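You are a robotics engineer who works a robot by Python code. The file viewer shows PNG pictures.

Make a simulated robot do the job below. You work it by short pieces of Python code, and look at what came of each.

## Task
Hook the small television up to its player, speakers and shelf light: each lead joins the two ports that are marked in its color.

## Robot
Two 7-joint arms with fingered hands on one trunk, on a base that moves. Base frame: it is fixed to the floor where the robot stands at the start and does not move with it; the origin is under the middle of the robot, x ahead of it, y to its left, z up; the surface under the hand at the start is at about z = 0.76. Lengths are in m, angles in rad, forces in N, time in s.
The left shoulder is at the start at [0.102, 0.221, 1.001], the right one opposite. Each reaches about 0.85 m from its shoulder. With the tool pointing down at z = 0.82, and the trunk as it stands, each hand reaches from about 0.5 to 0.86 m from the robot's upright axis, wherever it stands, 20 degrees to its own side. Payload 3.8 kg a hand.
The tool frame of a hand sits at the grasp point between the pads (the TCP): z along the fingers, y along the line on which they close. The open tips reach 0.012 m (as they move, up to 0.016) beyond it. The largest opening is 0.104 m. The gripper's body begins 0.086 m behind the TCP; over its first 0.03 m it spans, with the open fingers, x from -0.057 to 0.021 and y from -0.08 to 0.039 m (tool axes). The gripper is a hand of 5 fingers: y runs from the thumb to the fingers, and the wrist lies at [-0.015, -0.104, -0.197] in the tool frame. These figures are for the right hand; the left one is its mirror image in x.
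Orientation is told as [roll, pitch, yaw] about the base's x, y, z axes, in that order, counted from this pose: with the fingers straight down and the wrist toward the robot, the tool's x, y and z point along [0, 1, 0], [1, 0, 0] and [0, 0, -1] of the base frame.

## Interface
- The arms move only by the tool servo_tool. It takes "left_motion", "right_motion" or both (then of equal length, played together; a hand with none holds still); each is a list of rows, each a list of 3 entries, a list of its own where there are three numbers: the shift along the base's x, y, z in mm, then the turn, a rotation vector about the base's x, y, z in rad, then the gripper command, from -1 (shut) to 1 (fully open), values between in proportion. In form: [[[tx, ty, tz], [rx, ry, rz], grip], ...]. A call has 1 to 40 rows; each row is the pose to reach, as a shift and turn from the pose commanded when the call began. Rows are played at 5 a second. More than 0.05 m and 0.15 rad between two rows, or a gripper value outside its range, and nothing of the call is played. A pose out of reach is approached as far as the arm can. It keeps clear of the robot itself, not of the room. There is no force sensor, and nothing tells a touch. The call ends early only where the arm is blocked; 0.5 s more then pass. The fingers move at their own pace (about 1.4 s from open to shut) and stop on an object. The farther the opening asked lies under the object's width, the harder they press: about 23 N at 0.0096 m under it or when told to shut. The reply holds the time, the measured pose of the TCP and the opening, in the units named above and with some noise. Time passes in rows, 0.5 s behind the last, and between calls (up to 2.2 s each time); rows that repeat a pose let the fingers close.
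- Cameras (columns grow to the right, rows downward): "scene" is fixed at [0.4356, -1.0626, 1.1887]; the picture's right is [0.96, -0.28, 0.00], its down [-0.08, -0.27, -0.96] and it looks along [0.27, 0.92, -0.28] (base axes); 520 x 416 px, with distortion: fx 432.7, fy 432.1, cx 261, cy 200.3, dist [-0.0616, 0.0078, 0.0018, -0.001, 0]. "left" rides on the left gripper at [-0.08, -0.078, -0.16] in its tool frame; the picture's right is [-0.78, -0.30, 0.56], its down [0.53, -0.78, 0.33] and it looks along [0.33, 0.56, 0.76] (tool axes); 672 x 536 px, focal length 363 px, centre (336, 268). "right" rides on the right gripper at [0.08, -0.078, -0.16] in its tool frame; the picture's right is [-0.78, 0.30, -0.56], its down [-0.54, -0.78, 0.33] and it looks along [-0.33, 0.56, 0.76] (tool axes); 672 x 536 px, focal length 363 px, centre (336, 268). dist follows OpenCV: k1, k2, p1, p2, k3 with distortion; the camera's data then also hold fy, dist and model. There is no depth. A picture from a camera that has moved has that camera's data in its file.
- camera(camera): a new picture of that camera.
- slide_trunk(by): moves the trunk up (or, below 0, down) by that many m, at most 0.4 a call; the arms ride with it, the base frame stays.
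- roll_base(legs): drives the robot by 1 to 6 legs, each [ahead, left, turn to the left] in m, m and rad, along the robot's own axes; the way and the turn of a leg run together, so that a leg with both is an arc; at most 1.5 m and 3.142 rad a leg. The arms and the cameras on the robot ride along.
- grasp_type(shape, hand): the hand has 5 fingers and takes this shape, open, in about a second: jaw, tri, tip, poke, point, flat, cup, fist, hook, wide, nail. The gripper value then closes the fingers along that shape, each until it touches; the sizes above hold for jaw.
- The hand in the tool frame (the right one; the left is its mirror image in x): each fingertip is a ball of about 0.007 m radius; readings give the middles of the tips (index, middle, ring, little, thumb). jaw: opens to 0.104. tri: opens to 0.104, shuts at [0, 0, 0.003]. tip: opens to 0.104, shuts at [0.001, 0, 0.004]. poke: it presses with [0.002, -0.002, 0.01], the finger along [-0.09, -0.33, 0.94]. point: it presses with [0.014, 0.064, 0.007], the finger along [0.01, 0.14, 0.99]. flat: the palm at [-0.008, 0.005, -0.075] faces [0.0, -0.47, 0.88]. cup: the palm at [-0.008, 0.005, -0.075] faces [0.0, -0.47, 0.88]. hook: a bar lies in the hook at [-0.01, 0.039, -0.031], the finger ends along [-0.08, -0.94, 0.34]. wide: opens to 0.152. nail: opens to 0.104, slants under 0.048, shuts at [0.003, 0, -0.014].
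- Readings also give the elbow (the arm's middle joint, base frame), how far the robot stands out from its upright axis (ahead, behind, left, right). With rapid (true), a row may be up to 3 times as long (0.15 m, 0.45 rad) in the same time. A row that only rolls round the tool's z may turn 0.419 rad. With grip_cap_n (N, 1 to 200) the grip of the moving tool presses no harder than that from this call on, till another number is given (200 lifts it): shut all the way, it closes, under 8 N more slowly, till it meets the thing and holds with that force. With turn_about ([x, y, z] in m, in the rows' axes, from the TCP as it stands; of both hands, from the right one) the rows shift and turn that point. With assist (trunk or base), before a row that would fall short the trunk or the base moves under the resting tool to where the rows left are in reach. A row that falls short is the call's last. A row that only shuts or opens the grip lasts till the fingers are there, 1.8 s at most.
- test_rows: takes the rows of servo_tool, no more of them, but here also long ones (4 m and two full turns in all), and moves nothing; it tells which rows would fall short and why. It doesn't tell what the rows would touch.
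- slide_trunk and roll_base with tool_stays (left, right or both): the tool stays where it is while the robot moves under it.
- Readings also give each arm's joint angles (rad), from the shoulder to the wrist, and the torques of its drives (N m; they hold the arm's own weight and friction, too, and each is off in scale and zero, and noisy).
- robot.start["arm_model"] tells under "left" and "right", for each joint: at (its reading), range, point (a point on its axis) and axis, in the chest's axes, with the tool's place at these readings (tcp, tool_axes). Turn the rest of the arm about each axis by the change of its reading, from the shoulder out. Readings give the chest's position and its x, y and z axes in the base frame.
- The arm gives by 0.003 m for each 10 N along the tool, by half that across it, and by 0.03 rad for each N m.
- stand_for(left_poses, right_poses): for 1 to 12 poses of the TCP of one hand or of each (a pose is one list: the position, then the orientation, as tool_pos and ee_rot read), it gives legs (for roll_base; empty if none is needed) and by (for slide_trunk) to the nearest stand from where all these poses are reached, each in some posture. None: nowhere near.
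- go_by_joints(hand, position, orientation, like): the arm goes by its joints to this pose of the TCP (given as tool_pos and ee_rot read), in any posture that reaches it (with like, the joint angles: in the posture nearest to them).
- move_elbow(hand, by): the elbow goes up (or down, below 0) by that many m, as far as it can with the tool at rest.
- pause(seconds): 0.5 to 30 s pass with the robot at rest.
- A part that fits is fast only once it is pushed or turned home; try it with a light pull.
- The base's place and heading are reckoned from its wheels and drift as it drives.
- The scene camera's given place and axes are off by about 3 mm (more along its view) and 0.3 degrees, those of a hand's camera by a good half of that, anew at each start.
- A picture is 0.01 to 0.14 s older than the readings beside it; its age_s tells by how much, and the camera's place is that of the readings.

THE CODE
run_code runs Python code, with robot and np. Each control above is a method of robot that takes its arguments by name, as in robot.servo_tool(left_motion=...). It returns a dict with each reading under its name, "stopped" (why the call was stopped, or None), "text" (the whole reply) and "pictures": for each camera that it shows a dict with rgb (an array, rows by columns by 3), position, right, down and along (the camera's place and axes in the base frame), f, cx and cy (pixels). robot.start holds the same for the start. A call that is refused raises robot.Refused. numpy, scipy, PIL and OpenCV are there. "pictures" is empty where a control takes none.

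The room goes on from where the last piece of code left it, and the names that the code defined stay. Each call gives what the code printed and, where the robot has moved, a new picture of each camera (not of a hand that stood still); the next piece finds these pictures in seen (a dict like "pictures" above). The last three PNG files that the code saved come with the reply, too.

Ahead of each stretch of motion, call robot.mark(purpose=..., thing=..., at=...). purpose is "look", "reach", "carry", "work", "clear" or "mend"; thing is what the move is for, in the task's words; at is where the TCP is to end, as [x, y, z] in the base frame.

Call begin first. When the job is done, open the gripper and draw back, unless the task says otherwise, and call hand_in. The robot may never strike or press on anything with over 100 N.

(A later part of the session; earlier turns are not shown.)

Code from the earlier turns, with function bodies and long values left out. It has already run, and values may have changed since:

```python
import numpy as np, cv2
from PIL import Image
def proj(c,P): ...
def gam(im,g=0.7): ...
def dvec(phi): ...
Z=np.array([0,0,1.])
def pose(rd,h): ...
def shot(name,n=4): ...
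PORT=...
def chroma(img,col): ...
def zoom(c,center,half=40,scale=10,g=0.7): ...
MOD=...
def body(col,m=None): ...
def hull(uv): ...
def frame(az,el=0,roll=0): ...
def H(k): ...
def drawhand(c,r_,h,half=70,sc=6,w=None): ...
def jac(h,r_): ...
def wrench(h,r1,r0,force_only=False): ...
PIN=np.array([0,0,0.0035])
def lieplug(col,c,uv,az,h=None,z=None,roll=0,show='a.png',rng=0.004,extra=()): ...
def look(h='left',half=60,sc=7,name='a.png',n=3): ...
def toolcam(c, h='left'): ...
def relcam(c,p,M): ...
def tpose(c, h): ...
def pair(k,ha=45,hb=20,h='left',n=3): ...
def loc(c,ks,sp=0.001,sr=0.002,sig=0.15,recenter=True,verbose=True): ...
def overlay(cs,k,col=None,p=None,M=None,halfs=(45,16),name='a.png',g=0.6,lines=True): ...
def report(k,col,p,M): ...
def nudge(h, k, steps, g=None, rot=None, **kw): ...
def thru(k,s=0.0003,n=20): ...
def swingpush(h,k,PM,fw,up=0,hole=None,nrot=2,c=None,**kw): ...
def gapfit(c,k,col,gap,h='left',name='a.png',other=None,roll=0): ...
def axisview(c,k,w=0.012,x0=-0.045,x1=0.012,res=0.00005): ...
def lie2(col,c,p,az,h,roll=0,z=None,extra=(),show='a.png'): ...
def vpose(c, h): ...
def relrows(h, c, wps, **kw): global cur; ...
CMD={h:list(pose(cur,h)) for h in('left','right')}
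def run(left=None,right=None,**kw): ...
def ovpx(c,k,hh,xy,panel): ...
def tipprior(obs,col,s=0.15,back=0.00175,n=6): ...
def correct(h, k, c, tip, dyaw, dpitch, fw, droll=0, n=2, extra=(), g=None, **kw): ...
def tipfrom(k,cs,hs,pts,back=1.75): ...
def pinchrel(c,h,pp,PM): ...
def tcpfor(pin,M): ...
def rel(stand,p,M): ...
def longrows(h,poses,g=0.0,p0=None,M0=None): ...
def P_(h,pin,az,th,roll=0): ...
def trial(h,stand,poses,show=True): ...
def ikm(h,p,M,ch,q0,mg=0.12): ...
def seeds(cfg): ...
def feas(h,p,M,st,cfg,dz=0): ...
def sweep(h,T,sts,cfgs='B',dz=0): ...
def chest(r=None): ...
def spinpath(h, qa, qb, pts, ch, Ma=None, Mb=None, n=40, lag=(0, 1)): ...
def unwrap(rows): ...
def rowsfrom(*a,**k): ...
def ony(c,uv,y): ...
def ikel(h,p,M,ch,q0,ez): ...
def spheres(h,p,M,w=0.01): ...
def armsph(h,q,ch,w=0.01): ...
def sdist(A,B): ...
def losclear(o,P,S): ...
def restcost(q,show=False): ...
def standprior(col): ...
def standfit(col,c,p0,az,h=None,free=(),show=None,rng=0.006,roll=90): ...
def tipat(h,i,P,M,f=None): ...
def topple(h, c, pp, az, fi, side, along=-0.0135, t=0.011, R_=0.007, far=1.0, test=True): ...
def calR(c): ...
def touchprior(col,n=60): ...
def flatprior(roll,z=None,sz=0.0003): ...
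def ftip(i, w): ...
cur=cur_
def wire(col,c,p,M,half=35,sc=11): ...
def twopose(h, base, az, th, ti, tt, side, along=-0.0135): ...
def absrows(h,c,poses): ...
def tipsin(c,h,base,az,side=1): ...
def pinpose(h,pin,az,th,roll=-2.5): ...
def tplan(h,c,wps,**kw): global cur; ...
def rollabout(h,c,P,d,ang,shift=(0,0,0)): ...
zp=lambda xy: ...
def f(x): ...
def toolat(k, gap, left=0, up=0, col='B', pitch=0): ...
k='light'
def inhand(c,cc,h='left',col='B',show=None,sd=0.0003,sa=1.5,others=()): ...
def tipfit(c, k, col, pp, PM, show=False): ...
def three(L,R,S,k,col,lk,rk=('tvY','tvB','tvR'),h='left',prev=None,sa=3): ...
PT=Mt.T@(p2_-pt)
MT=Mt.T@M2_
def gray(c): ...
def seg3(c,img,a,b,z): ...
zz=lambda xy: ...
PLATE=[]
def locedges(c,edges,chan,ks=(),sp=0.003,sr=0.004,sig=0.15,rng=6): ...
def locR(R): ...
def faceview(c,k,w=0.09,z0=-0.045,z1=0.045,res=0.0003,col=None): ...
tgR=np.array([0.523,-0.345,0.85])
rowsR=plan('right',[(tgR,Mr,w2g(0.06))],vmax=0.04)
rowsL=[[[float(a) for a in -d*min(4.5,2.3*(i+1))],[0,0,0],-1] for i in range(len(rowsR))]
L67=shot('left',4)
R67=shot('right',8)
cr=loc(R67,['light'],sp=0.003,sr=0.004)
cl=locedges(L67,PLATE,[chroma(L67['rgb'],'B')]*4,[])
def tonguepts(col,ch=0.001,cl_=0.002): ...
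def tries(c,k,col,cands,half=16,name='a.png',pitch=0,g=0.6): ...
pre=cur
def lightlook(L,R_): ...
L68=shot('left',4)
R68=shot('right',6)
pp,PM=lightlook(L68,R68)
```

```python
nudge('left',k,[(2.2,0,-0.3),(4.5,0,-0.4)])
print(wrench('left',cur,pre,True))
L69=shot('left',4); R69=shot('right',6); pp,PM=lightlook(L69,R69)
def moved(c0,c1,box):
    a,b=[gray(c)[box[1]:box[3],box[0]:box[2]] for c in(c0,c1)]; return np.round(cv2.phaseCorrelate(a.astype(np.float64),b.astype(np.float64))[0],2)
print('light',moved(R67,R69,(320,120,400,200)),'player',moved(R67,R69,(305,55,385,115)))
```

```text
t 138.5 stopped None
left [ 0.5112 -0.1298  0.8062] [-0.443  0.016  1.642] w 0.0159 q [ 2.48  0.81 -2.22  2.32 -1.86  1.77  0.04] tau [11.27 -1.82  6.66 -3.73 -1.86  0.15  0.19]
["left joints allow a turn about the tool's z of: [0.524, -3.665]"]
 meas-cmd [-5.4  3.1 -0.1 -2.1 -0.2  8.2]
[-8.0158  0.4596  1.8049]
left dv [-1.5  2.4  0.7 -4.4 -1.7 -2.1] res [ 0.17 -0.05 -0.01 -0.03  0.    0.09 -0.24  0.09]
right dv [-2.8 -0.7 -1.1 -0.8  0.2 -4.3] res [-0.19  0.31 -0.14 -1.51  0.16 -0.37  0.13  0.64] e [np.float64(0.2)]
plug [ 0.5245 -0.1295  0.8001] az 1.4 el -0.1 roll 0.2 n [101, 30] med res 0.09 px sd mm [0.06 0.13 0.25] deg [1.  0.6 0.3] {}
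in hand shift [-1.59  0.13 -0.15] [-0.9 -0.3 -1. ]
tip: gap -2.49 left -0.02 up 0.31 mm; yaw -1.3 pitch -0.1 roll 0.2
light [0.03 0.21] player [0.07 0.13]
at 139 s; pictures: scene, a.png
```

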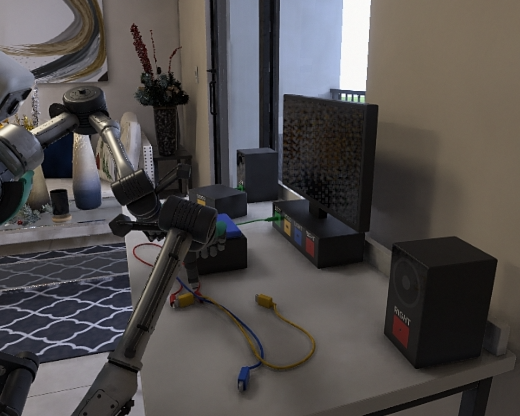

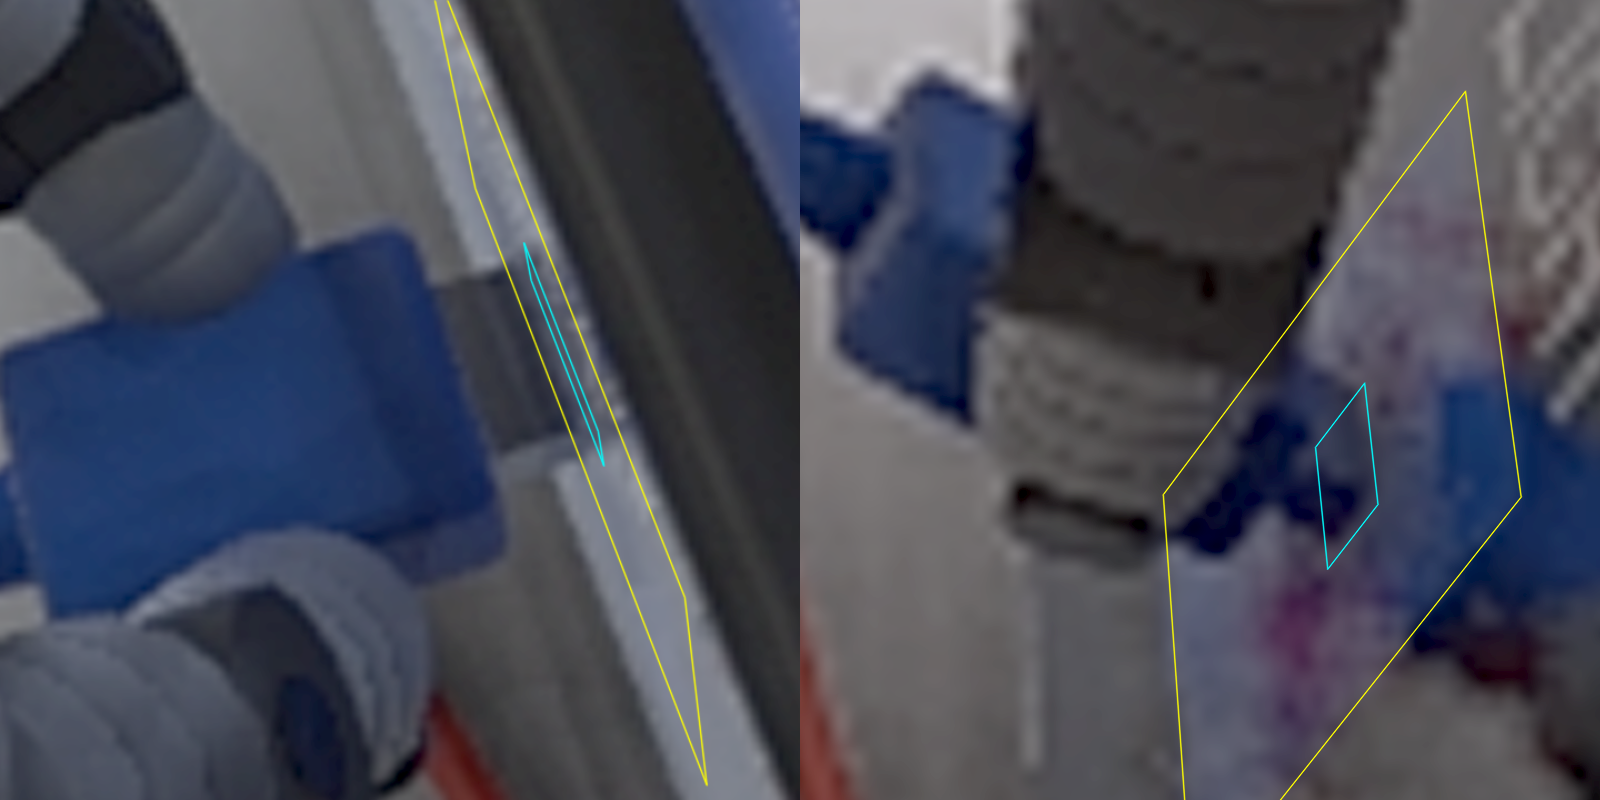

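```python
import inspect
L70,R70=pair('light')
pp,PM=lightlook(L70,R70)
print(wrench('left',cur,pre,True)); print(cur['text'] if 'text' in cur else cur.keys())
print(moved(R67,R70,(320,120,400,200)))
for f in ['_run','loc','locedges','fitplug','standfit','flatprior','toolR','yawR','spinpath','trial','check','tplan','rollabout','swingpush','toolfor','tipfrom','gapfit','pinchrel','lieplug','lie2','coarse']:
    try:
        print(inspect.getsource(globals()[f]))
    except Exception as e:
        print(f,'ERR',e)
print(MOD, PIN, PT, MT)
```

```text
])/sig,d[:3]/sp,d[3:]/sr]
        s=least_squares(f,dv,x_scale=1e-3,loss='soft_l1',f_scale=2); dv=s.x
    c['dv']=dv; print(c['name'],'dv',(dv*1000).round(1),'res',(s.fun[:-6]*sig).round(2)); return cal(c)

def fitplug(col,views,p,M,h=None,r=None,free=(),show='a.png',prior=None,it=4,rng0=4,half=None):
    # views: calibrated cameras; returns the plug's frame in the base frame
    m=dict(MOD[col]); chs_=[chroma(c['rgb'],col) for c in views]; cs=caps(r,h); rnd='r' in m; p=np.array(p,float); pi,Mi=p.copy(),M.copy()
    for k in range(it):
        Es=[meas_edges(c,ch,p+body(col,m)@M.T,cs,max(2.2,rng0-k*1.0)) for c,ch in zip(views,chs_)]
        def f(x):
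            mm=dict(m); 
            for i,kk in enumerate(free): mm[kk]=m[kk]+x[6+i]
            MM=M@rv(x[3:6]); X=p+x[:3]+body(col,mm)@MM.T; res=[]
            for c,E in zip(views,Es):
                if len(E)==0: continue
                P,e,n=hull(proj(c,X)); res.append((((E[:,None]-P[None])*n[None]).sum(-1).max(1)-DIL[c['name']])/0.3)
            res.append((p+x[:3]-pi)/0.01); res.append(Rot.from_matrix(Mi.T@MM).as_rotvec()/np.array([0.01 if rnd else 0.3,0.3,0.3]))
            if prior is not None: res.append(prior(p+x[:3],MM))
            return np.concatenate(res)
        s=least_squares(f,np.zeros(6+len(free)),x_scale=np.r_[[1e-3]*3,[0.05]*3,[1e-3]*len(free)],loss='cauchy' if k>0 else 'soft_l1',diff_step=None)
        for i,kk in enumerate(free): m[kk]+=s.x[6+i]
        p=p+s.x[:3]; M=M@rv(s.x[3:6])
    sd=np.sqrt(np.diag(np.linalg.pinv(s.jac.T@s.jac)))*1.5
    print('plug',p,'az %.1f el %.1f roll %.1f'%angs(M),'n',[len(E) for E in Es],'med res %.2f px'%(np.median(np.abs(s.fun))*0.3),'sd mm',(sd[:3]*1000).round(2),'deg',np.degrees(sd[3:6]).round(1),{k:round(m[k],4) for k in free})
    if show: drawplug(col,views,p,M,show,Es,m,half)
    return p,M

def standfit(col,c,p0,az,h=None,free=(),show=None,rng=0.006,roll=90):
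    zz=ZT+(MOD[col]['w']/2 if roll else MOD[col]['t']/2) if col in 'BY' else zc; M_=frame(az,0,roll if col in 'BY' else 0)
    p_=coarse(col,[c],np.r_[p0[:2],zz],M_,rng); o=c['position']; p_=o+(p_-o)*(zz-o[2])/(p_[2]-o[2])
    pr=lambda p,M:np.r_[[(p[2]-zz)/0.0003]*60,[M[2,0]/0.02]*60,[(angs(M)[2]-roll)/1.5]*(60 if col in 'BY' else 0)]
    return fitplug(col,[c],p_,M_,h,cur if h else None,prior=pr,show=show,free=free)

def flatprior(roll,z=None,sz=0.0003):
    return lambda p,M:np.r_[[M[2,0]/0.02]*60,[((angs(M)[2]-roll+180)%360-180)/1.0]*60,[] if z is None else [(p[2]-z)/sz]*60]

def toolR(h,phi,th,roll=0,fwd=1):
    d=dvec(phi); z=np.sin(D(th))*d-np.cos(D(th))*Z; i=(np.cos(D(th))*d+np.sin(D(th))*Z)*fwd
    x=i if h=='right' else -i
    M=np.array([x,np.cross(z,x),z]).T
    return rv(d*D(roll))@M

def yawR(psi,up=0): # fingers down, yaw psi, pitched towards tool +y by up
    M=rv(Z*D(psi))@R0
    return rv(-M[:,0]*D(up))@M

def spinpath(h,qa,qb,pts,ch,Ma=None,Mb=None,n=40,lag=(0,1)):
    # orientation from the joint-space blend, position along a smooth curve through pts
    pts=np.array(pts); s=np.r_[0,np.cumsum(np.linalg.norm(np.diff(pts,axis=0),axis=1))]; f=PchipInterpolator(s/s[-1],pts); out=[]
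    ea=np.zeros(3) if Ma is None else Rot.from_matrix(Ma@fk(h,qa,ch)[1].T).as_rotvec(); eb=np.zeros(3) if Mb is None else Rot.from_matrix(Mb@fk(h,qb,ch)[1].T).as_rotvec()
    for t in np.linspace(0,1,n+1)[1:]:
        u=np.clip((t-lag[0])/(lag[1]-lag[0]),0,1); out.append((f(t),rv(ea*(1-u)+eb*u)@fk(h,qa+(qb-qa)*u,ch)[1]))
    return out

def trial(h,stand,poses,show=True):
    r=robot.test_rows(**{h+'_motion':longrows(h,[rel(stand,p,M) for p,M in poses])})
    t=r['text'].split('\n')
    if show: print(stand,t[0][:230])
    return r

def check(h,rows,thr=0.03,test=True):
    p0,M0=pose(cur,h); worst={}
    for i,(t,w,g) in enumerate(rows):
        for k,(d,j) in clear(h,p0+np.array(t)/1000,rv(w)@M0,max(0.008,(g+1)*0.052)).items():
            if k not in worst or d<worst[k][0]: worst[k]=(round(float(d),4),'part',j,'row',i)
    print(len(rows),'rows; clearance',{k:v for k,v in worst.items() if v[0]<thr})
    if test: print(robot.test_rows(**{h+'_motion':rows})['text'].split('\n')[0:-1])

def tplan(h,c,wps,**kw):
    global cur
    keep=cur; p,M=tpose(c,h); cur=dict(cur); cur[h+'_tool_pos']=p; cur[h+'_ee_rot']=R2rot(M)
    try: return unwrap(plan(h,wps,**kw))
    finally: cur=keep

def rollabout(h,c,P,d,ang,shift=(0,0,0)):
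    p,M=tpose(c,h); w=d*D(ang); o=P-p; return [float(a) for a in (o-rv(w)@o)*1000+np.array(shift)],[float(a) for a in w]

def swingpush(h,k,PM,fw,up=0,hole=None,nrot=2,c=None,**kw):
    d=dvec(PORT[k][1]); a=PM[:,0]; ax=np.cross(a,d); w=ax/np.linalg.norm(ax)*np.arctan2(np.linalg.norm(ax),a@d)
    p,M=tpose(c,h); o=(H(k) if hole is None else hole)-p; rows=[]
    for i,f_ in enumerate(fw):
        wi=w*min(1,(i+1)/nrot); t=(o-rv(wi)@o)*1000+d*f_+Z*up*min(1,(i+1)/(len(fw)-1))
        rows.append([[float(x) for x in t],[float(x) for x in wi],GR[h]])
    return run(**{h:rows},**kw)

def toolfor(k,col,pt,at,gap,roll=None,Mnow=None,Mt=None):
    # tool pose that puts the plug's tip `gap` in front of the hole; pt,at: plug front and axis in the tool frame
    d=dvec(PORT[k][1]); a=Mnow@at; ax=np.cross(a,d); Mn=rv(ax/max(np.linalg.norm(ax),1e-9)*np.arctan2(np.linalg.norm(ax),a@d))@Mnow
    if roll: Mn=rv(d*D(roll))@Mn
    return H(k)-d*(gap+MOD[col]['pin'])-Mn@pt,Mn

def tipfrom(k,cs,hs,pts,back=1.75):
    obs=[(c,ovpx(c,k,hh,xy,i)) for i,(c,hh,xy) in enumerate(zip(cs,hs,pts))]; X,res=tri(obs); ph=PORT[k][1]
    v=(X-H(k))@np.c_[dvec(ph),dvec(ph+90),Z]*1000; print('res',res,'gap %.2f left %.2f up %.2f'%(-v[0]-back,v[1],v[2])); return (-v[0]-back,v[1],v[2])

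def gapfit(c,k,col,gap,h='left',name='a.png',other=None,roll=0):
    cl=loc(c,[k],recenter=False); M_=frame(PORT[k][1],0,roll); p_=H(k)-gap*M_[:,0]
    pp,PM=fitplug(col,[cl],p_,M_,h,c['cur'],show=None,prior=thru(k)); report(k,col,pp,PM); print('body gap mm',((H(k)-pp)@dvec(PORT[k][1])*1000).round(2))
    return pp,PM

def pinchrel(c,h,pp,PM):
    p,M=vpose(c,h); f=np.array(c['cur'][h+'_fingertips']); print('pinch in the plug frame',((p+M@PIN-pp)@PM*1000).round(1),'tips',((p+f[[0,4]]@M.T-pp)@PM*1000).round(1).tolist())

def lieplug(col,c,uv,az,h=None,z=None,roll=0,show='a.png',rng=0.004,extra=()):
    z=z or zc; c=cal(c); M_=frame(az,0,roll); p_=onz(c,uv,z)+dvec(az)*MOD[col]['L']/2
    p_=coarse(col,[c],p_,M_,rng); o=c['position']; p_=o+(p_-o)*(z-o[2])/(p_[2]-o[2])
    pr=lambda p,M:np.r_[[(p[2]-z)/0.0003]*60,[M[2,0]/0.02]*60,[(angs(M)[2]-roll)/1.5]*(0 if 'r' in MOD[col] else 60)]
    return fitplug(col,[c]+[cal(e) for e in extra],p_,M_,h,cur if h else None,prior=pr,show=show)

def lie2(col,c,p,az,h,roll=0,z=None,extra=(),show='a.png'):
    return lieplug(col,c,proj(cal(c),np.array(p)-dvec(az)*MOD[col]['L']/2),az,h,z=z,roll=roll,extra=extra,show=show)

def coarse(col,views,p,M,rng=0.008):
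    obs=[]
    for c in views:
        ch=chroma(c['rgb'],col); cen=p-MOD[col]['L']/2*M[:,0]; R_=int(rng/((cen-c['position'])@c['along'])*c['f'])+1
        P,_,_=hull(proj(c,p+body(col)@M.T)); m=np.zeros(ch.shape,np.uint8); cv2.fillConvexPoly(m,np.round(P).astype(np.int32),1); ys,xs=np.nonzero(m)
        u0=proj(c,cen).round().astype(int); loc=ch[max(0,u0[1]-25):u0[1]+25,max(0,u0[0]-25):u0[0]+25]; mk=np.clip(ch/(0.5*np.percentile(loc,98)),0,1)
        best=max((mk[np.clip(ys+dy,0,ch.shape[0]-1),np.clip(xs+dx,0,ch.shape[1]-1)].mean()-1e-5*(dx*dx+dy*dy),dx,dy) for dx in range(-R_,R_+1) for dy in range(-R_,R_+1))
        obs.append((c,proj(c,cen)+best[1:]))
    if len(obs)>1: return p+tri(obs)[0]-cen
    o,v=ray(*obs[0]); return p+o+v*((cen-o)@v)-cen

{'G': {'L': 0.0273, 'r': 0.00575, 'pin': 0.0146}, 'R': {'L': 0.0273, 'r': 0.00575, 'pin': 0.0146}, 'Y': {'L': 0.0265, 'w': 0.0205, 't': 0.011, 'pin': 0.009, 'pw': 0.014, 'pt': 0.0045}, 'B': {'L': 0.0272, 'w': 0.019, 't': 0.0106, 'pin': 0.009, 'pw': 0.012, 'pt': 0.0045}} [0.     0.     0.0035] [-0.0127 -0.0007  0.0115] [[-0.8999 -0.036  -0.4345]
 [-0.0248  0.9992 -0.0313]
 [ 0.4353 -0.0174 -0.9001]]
at 139 s; pictures: c.png, a.png
```

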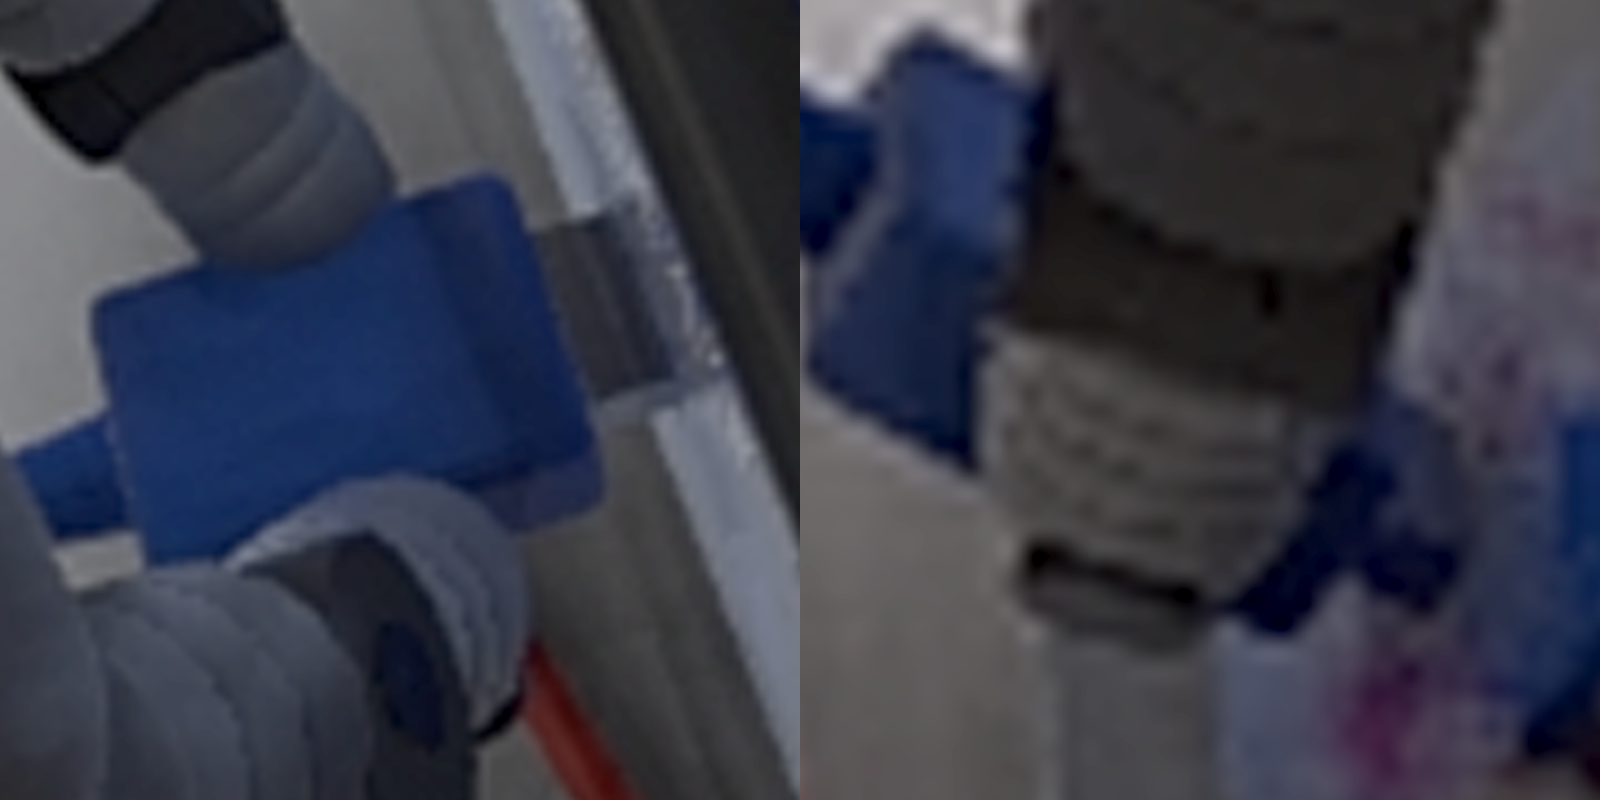

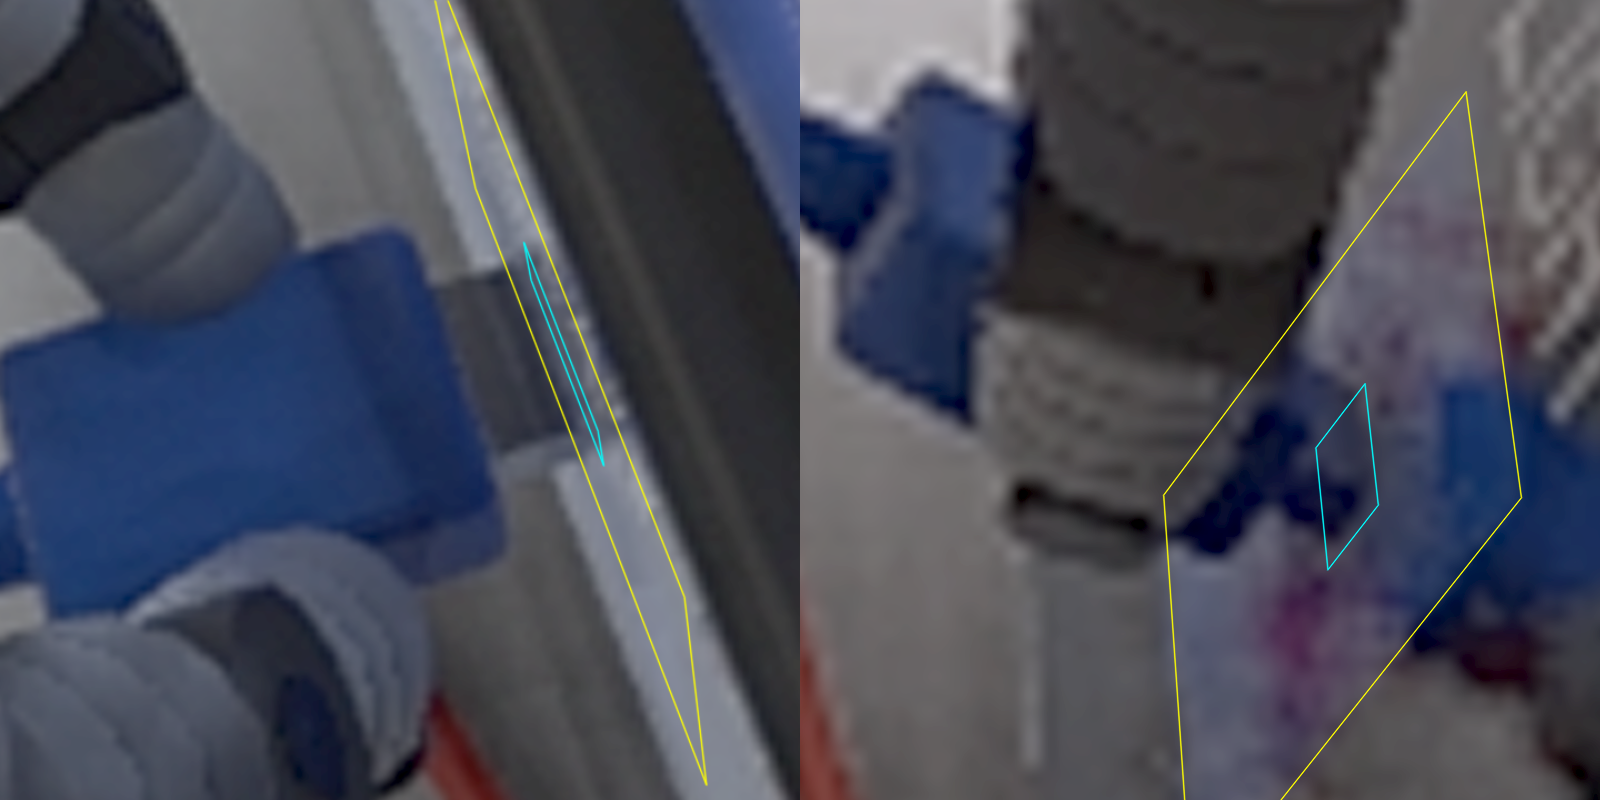

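```python
pp,PM=lightlook(L70,R70)
print(wrench('left',cur,pre,True)); print(cur['text'])
print(moved(R67,R70,(320,120,400,200)))
print(CMD['left'][0], pose(cur,'left')[0])
```

```text
left dv [-1.4  2.4  0.7 -4.5 -1.4 -1.5] res [ 0.17 -0.05  0.02 -0.06 -0.    0.11 -0.27  0.09]
right dv [-2.7 -0.7 -0.9 -1.   0.4 -3.6] res [-0.18  0.29 -0.09 -1.61  0.17 -0.35  0.08  0.6 ] e [np.float64(0.15)]
plug [ 0.5245 -0.1295  0.8001] az 1.5 el -0.2 roll 0.2 n [101, 30] med res 0.09 px sd mm [0.06 0.13 0.25] deg [1.  0.6 0.3] {}
in hand shift [-1.59  0.14 -0.14] [-1.  -0.2 -0.9]
tip: gap -2.49 left -0.02 up 0.29 mm; yaw -1.2 pitch -0.2 roll 0.2
[-8.0158  0.4596  1.8049]
clock: 138.5
left_tool_pos: [0.5112, -0.1298, 0.8062]
left_ee_rot: [-0.443, 0.016, 1.642]
left_width: 0.0159
left_shape: tip
left_fingertips: [[-0.0003, 0.0152, 0.0039], [0.0097, -0.0024, -0.0585], [0.0249, -0.0049, -0.0651], [0.0373, -0.0053, -0.0708], [0.001, -0.0139, 0.0027]]
left_joint angles: [2.48, 0.813, -2.217, 2.316, -1.861, 1.773, 0.045]
left_joint torques: [11.27, -1.82, 6.66, -3.73, -1.86, 0.15, 0.19]
left_elbow: [0.3241, 0.0532, 1.1051]
right_tool_pos: [0.5229, -0.3447, 0.8475]
right_ee_rot: [0.0, -0.347, 1.309]
right_width: 0.0602
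right_shape: jaw
right_fingertips: [[0.0065, 0.0368, 0.0043], [-0.0105, 0.0367, 0.0036], [-0.0268, 0.0379, 0.0], [-0.0429, 0.0385, -0.0117], [0.0002, -0.0384, 0.0029]]
right_joint angles: [0.944, 0.391, -0.483, 2.058, 1.213, -1.382, -0.333]
right_joint torques: [11.37, -0.13, 6.02, 4.39, 0.4, 0.96, -0.07]
right_elbow: [0.3123, -0.6867, 0.7939]
left joints allow a turn about the tool's z of: [0.524, -3.665]
trunk travel left (down, up): [-0.1, 0.357]
robot x, y, heading: [0.0265, -0.3637, -0.002]
stands out: [0.553, 0.334, 0.485, 0.389]
chest position: [0.0936, -0.3656, 1.0123]
chest axes: [[0.9459, -0.0018, -0.3245], [0.0019, 1.0, 0.0], [0.3245, -0.0006, 0.9459]]
[0.02 0.21]
[ 0.5166 -0.1329  0.8063] [ 0.5112 -0.1298  0.8062]
at 139 s; pictures: a.png
```

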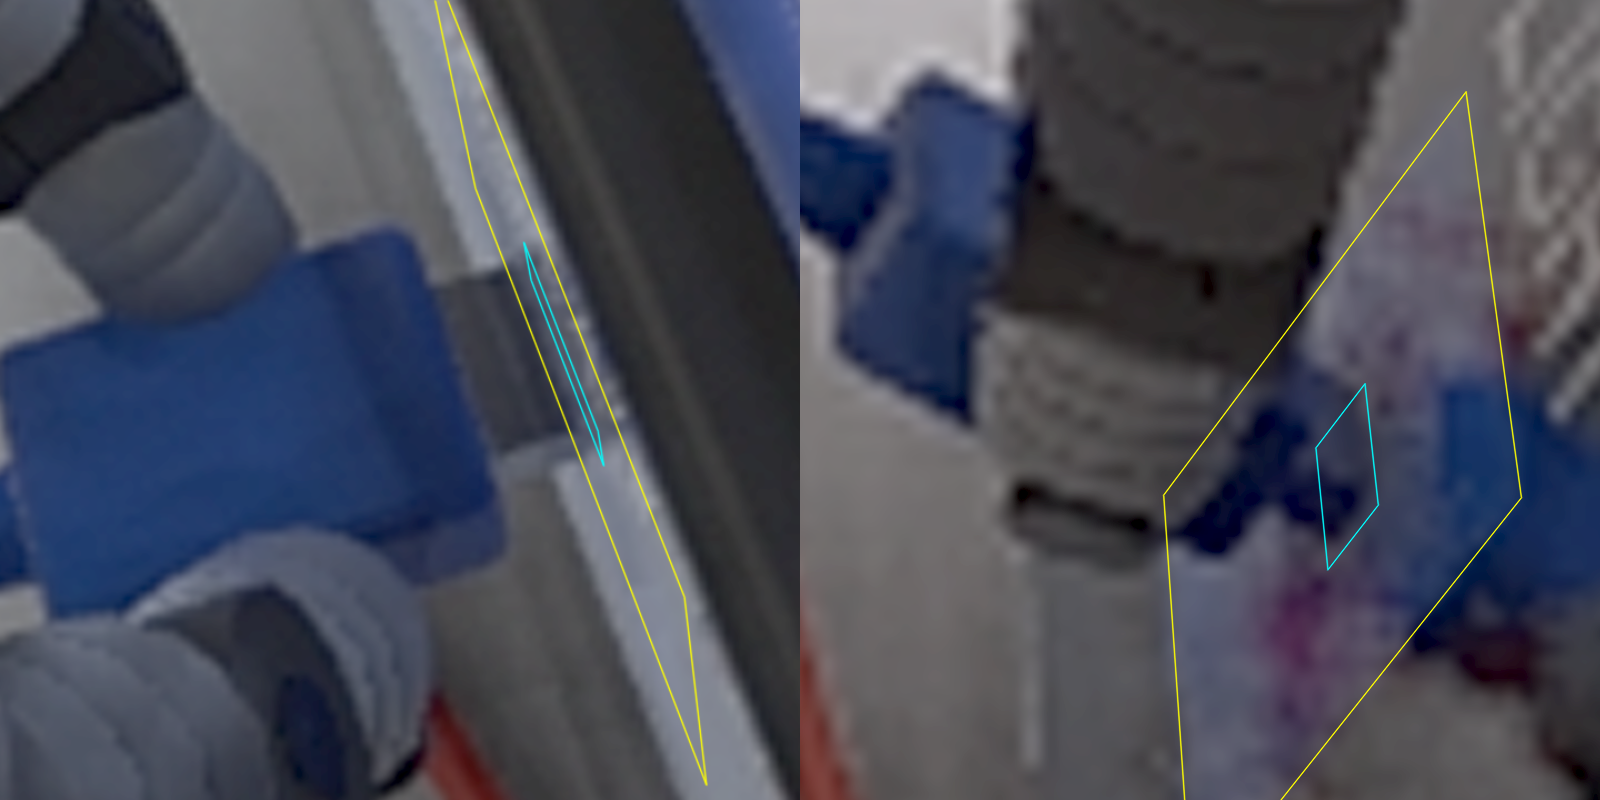

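```python
robot.mark(purpose='work',thing='blue lead plug into the shelf light',at=[0.518,-0.130,0.806])
r=nudge('left',k,[(2,0,0),(4,0,0),(6,0,0)])
print(wrench('left',cur,pre,True))
L71,R71=pair('light')
pp,PM=lightlook(L71,R71)
print(moved(R67,R71,(320,120,400,200)))
```

```text
t 139.4 stopped None
left [ 0.5199 -0.1305  0.806 ] [-0.443  0.018  1.642] w 0.0151 q [ 2.47  0.81 -2.22  2.29 -1.87  1.76  0.03] tau [10.36 -2.94  6.38 -2.1  -1.08  0.35  0.08]
["left joints allow a turn about the tool's z of: [0.698, -3.665]"]
 meas-cmd [-2.7  2.1 -0.3 -4.1 -0.3  8.2]
[-3.2957  1.2964  0.6491]
left dv [-1.2  3.6  0.6 -4.5 -1.3 -3. ] res [ 0.15 -0.06 -0.03  0.    0.01  0.06 -0.21  0.09]
right dv [-0.5 -0.4  2.7 -0.6  6.   1.9] res [ 4.19  0.08 -0.05 -2.12 -0.23 -0.07  0.19  0.85] e [np.float64(0.65)]
plug [ 0.5311 -0.1294  0.7995] az 2.5 el -0.6 roll -0.2 n [56, 41] med res 0.06 px sd mm [0.07 0.23 0.24] deg [0.9 0.8 0.5] {}
in hand shift [-2.86  0.05 -0.06] [-1.3  0.2  0.1]
tip: gap -9.04 left -0.04 up -0.43 mm; yaw -0.2 pitch -0.6 roll -0.2
[-0.14 -0.27]
at 139 s; pictures: scene, left, c.png, a.png
```

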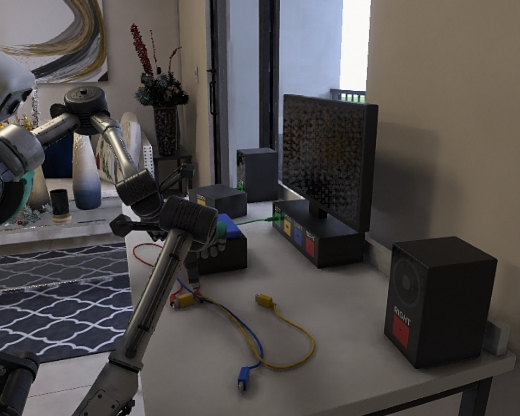

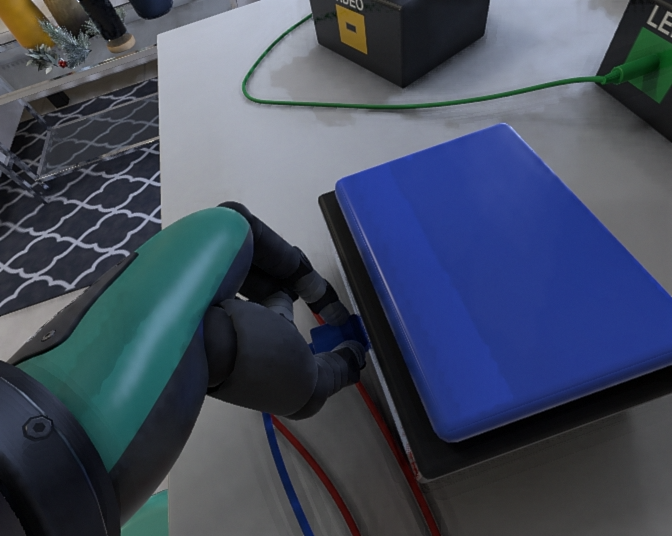

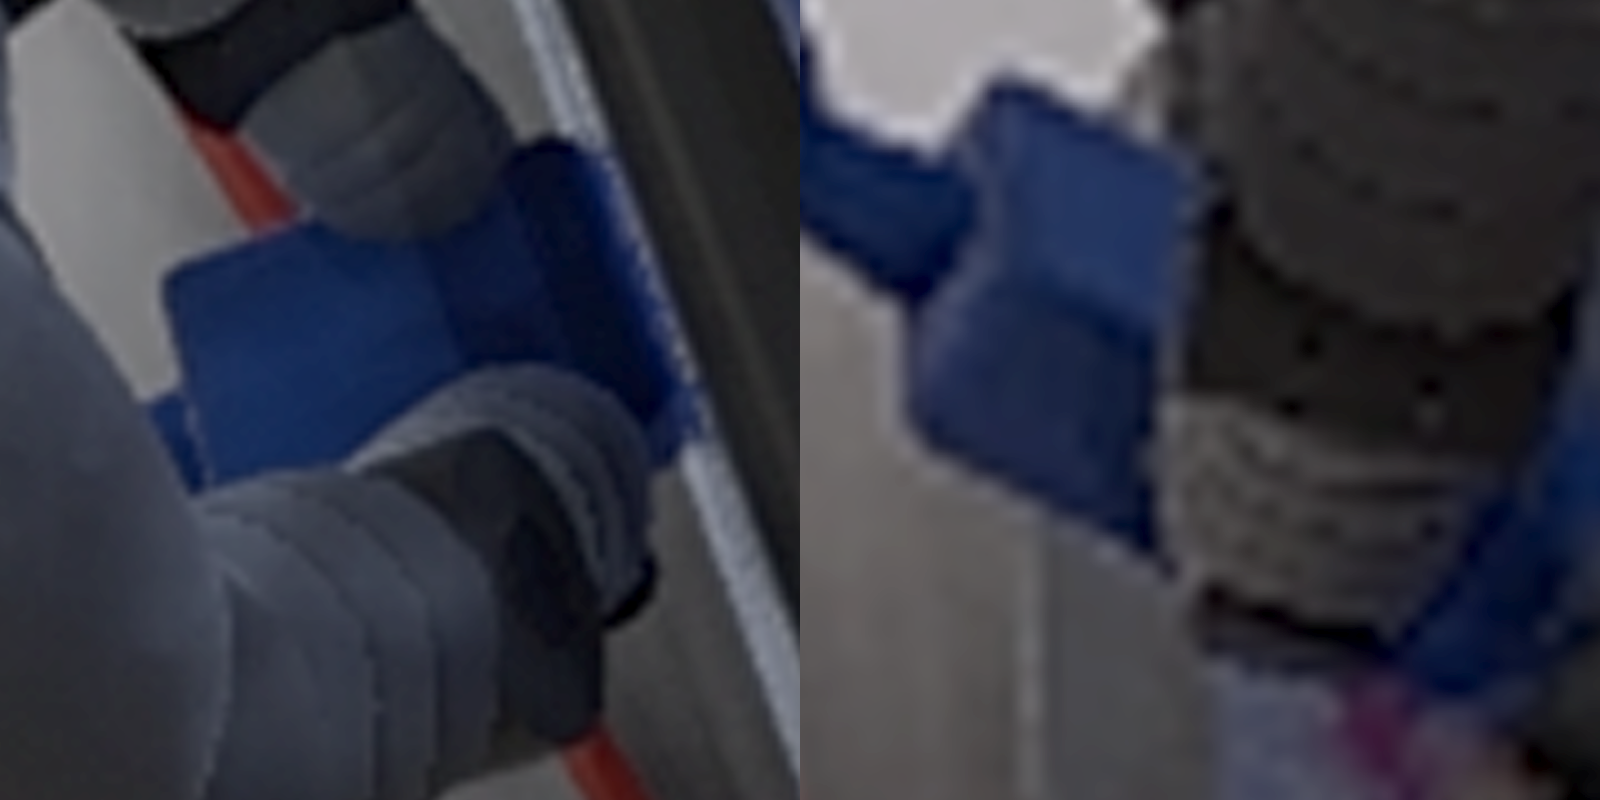

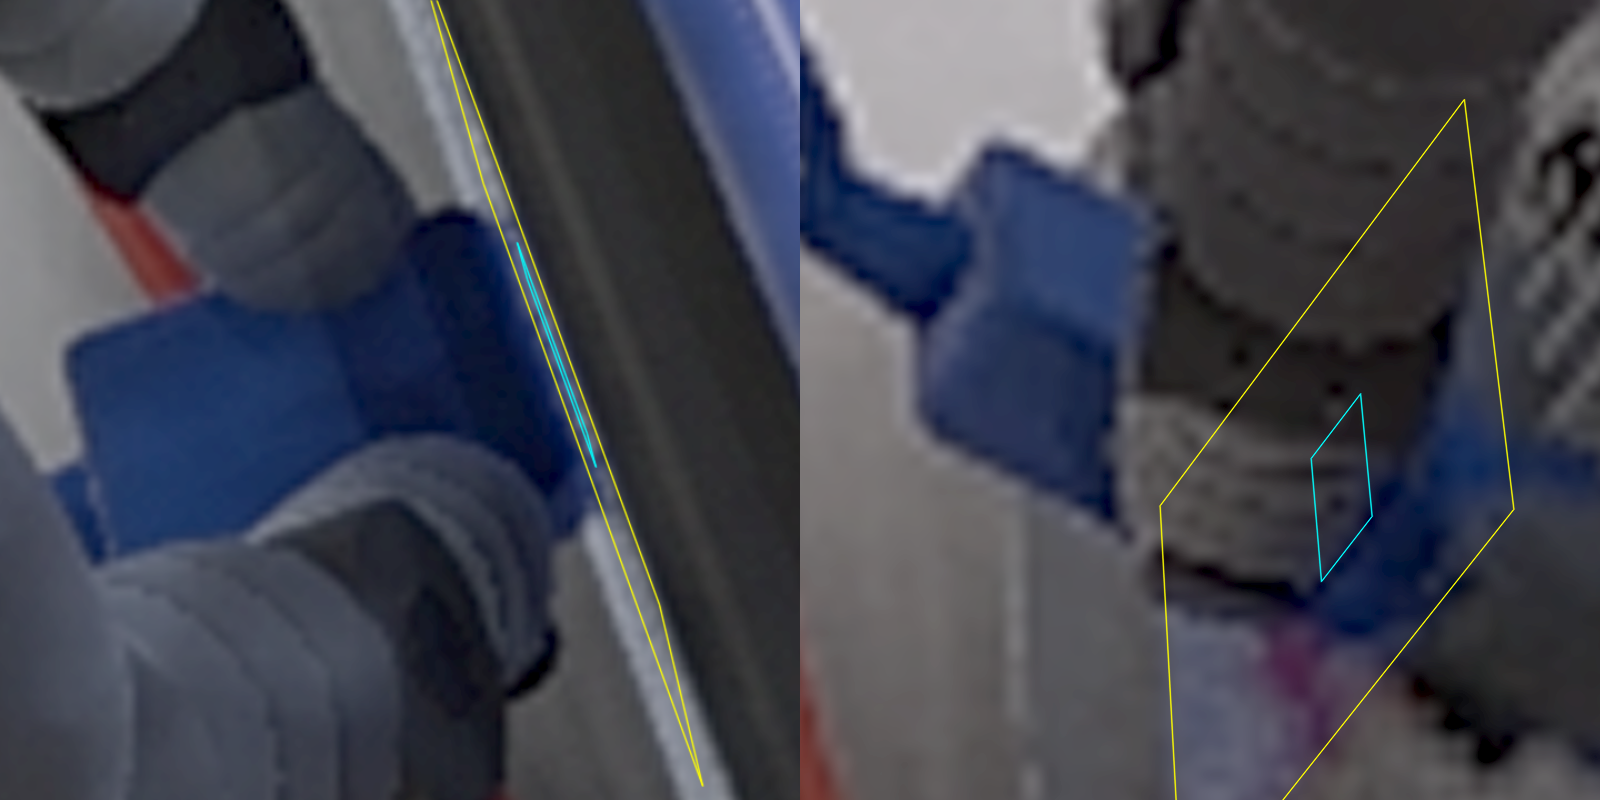

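```python
robot.mark(purpose='work',thing='blue lead plug in the shelf light: light pull',at=[0.517,-0.130,0.806])
r=nudge('left',k,[(1,0,0),(-2.5,0,0),(-5.5,0,0)])
print(wrench('left',cur,pre,True))
L72,R72=pair('light')
pp,PM=lightlook(L72,R72)
print(moved(R67,R72,(320,120,400,200)))
```

```text
t 140.2 stopped None
left [ 0.518  -0.1297  0.8067] [-0.448  0.018  1.641] w 0.0138 q [ 2.48  0.81 -2.22  2.3  -1.87  1.77  0.04] tau [10.06 -3.16  6.6  -0.35  0.18  0.77  0.01]
["left joints allow a turn about the tool's z of: [0.524, -3.665]"]
 meas-cmd [ 0.9  3.1  0.4 -3.8 -5.3  7.3]
[ 4.3955  2.604  -2.4878]
left dv [-3.   2.3 -0.1 -7.1 -1.  -0.3] res [ 0.12 -0.02  0.05 -0.09  0.02  0.07 -0.27  0.1 ]
right dv [  2.    5.8  -4.3 -16.7   4.2   9.5] res [-0.14 -0.37  0.07 -1.07  0.57 -0.3   0.11 -0.29] e [np.float64(0.33)]
plug [ 0.5313 -0.1299  0.7998] az 2.1 el -2.0 roll 0.9 n [48, 34] med res 0.12 px sd mm [0.07 0.24 0.35] deg [0.7 0.9 0.5] {}
in hand shift [-1.41 -0.41  0.2 ] [-0.2  1.9 -0.4]
tip: gap -9.23 left -0.62 up -0.35 mm; yaw -0.6 pitch -2.0 roll 0.9
[-0.18 -0.51]
at 140 s; pictures: scene, c.png, a.png
```

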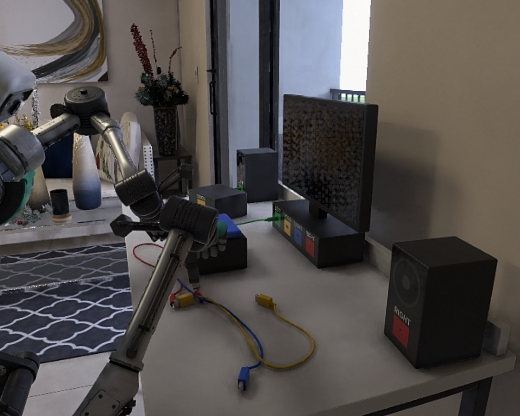

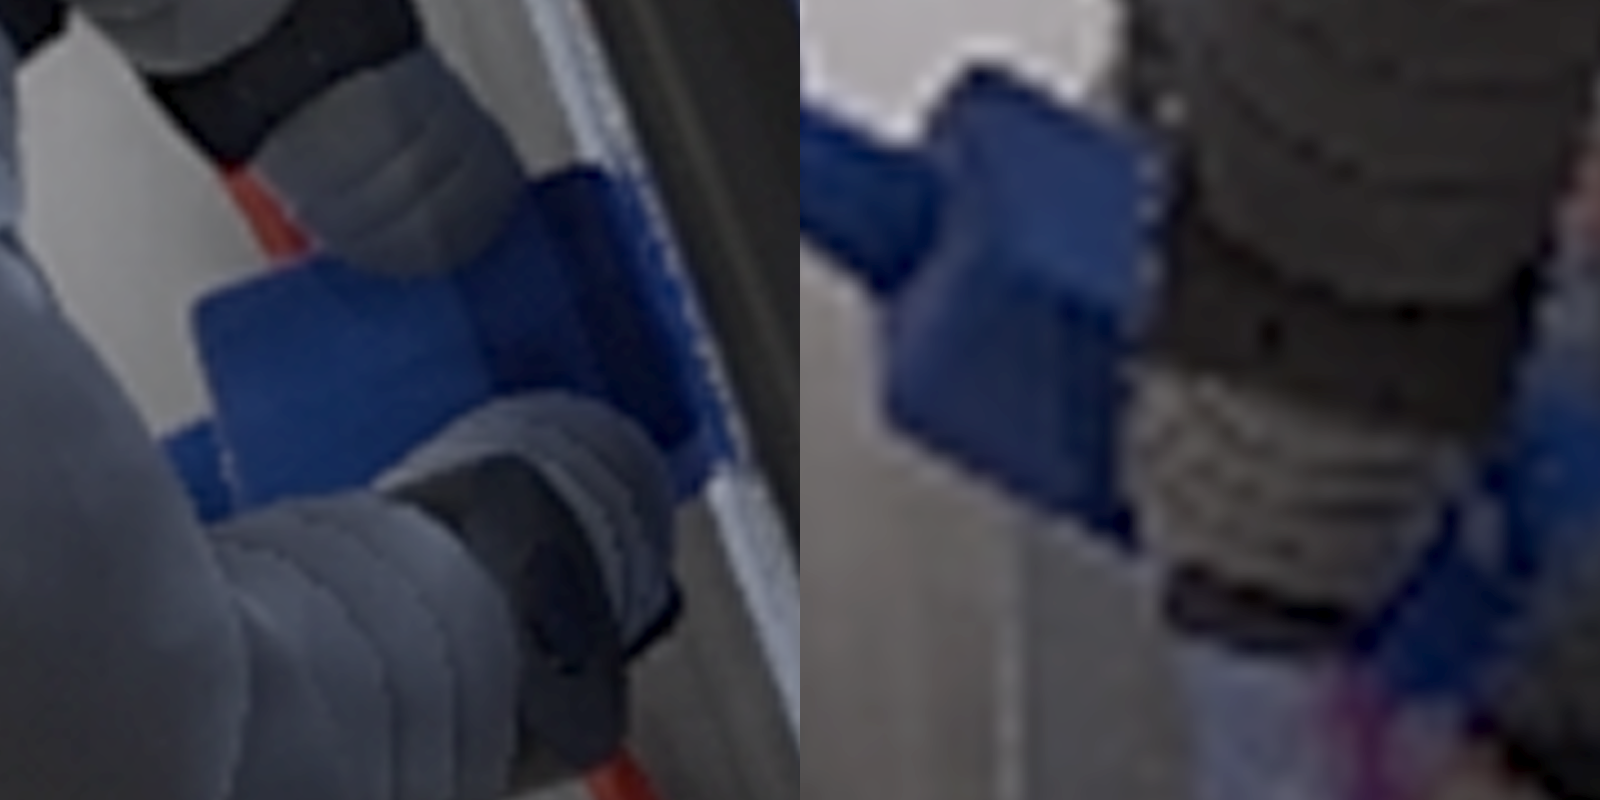

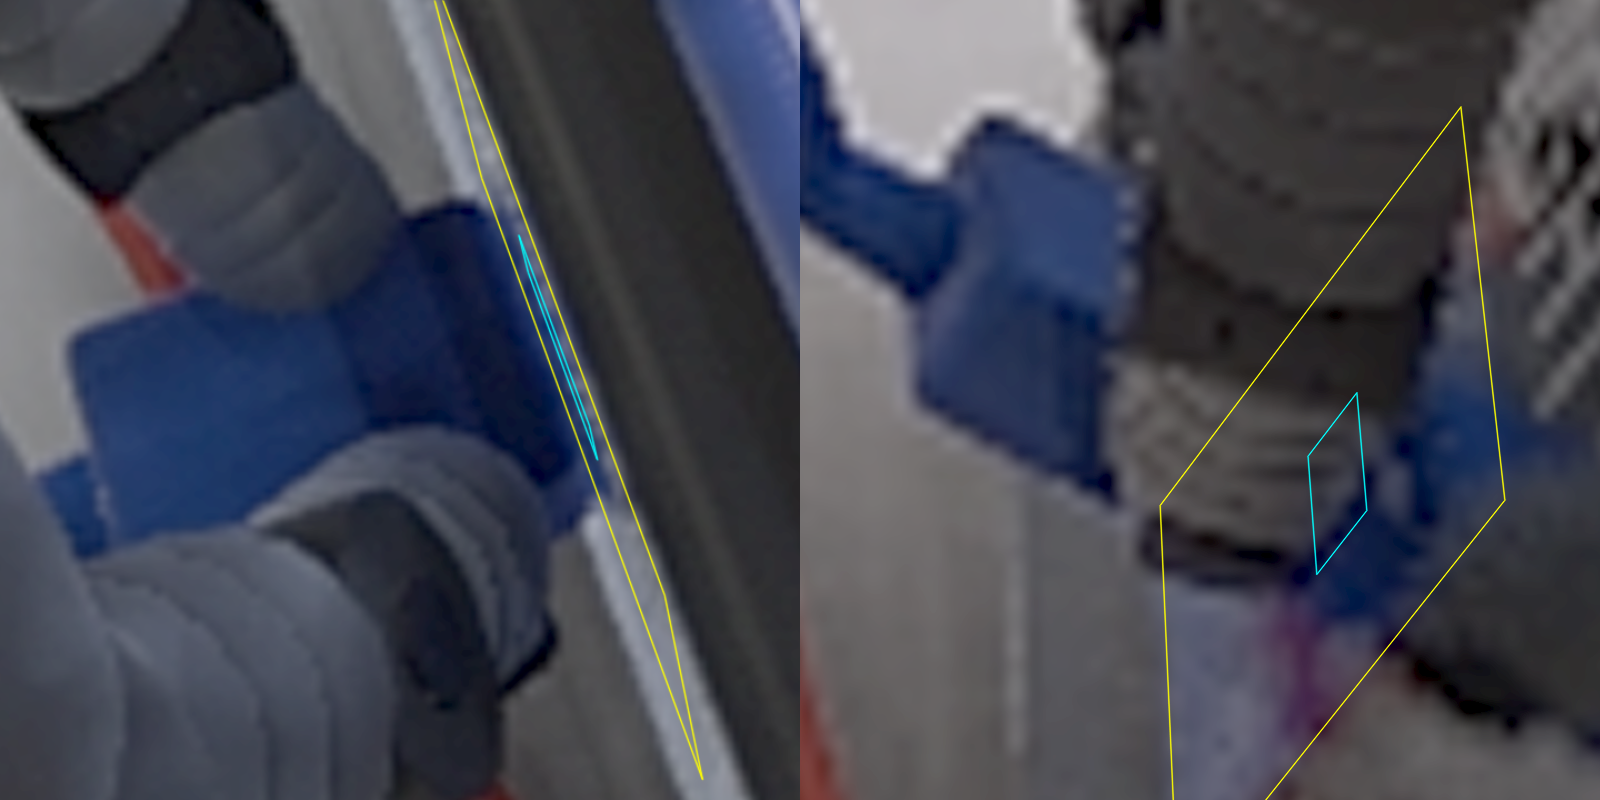

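```python
S73=shot('scene',6); R73=shot('right',4)
Image.fromarray(cv2.resize(gam(S73['rgb'])[210:416,120:400],None,fx=5,fy=5,interpolation=cv2.INTER_CUBIC)).save('a.png')
Image.fromarray(cv2.resize(gam(R73['rgb']),None,fx=2,fy=2,interpolation=cv2.INTER_CUBIC)).save('b.png')
```

```text
at 140 s; pictures: a.png, b.png
```

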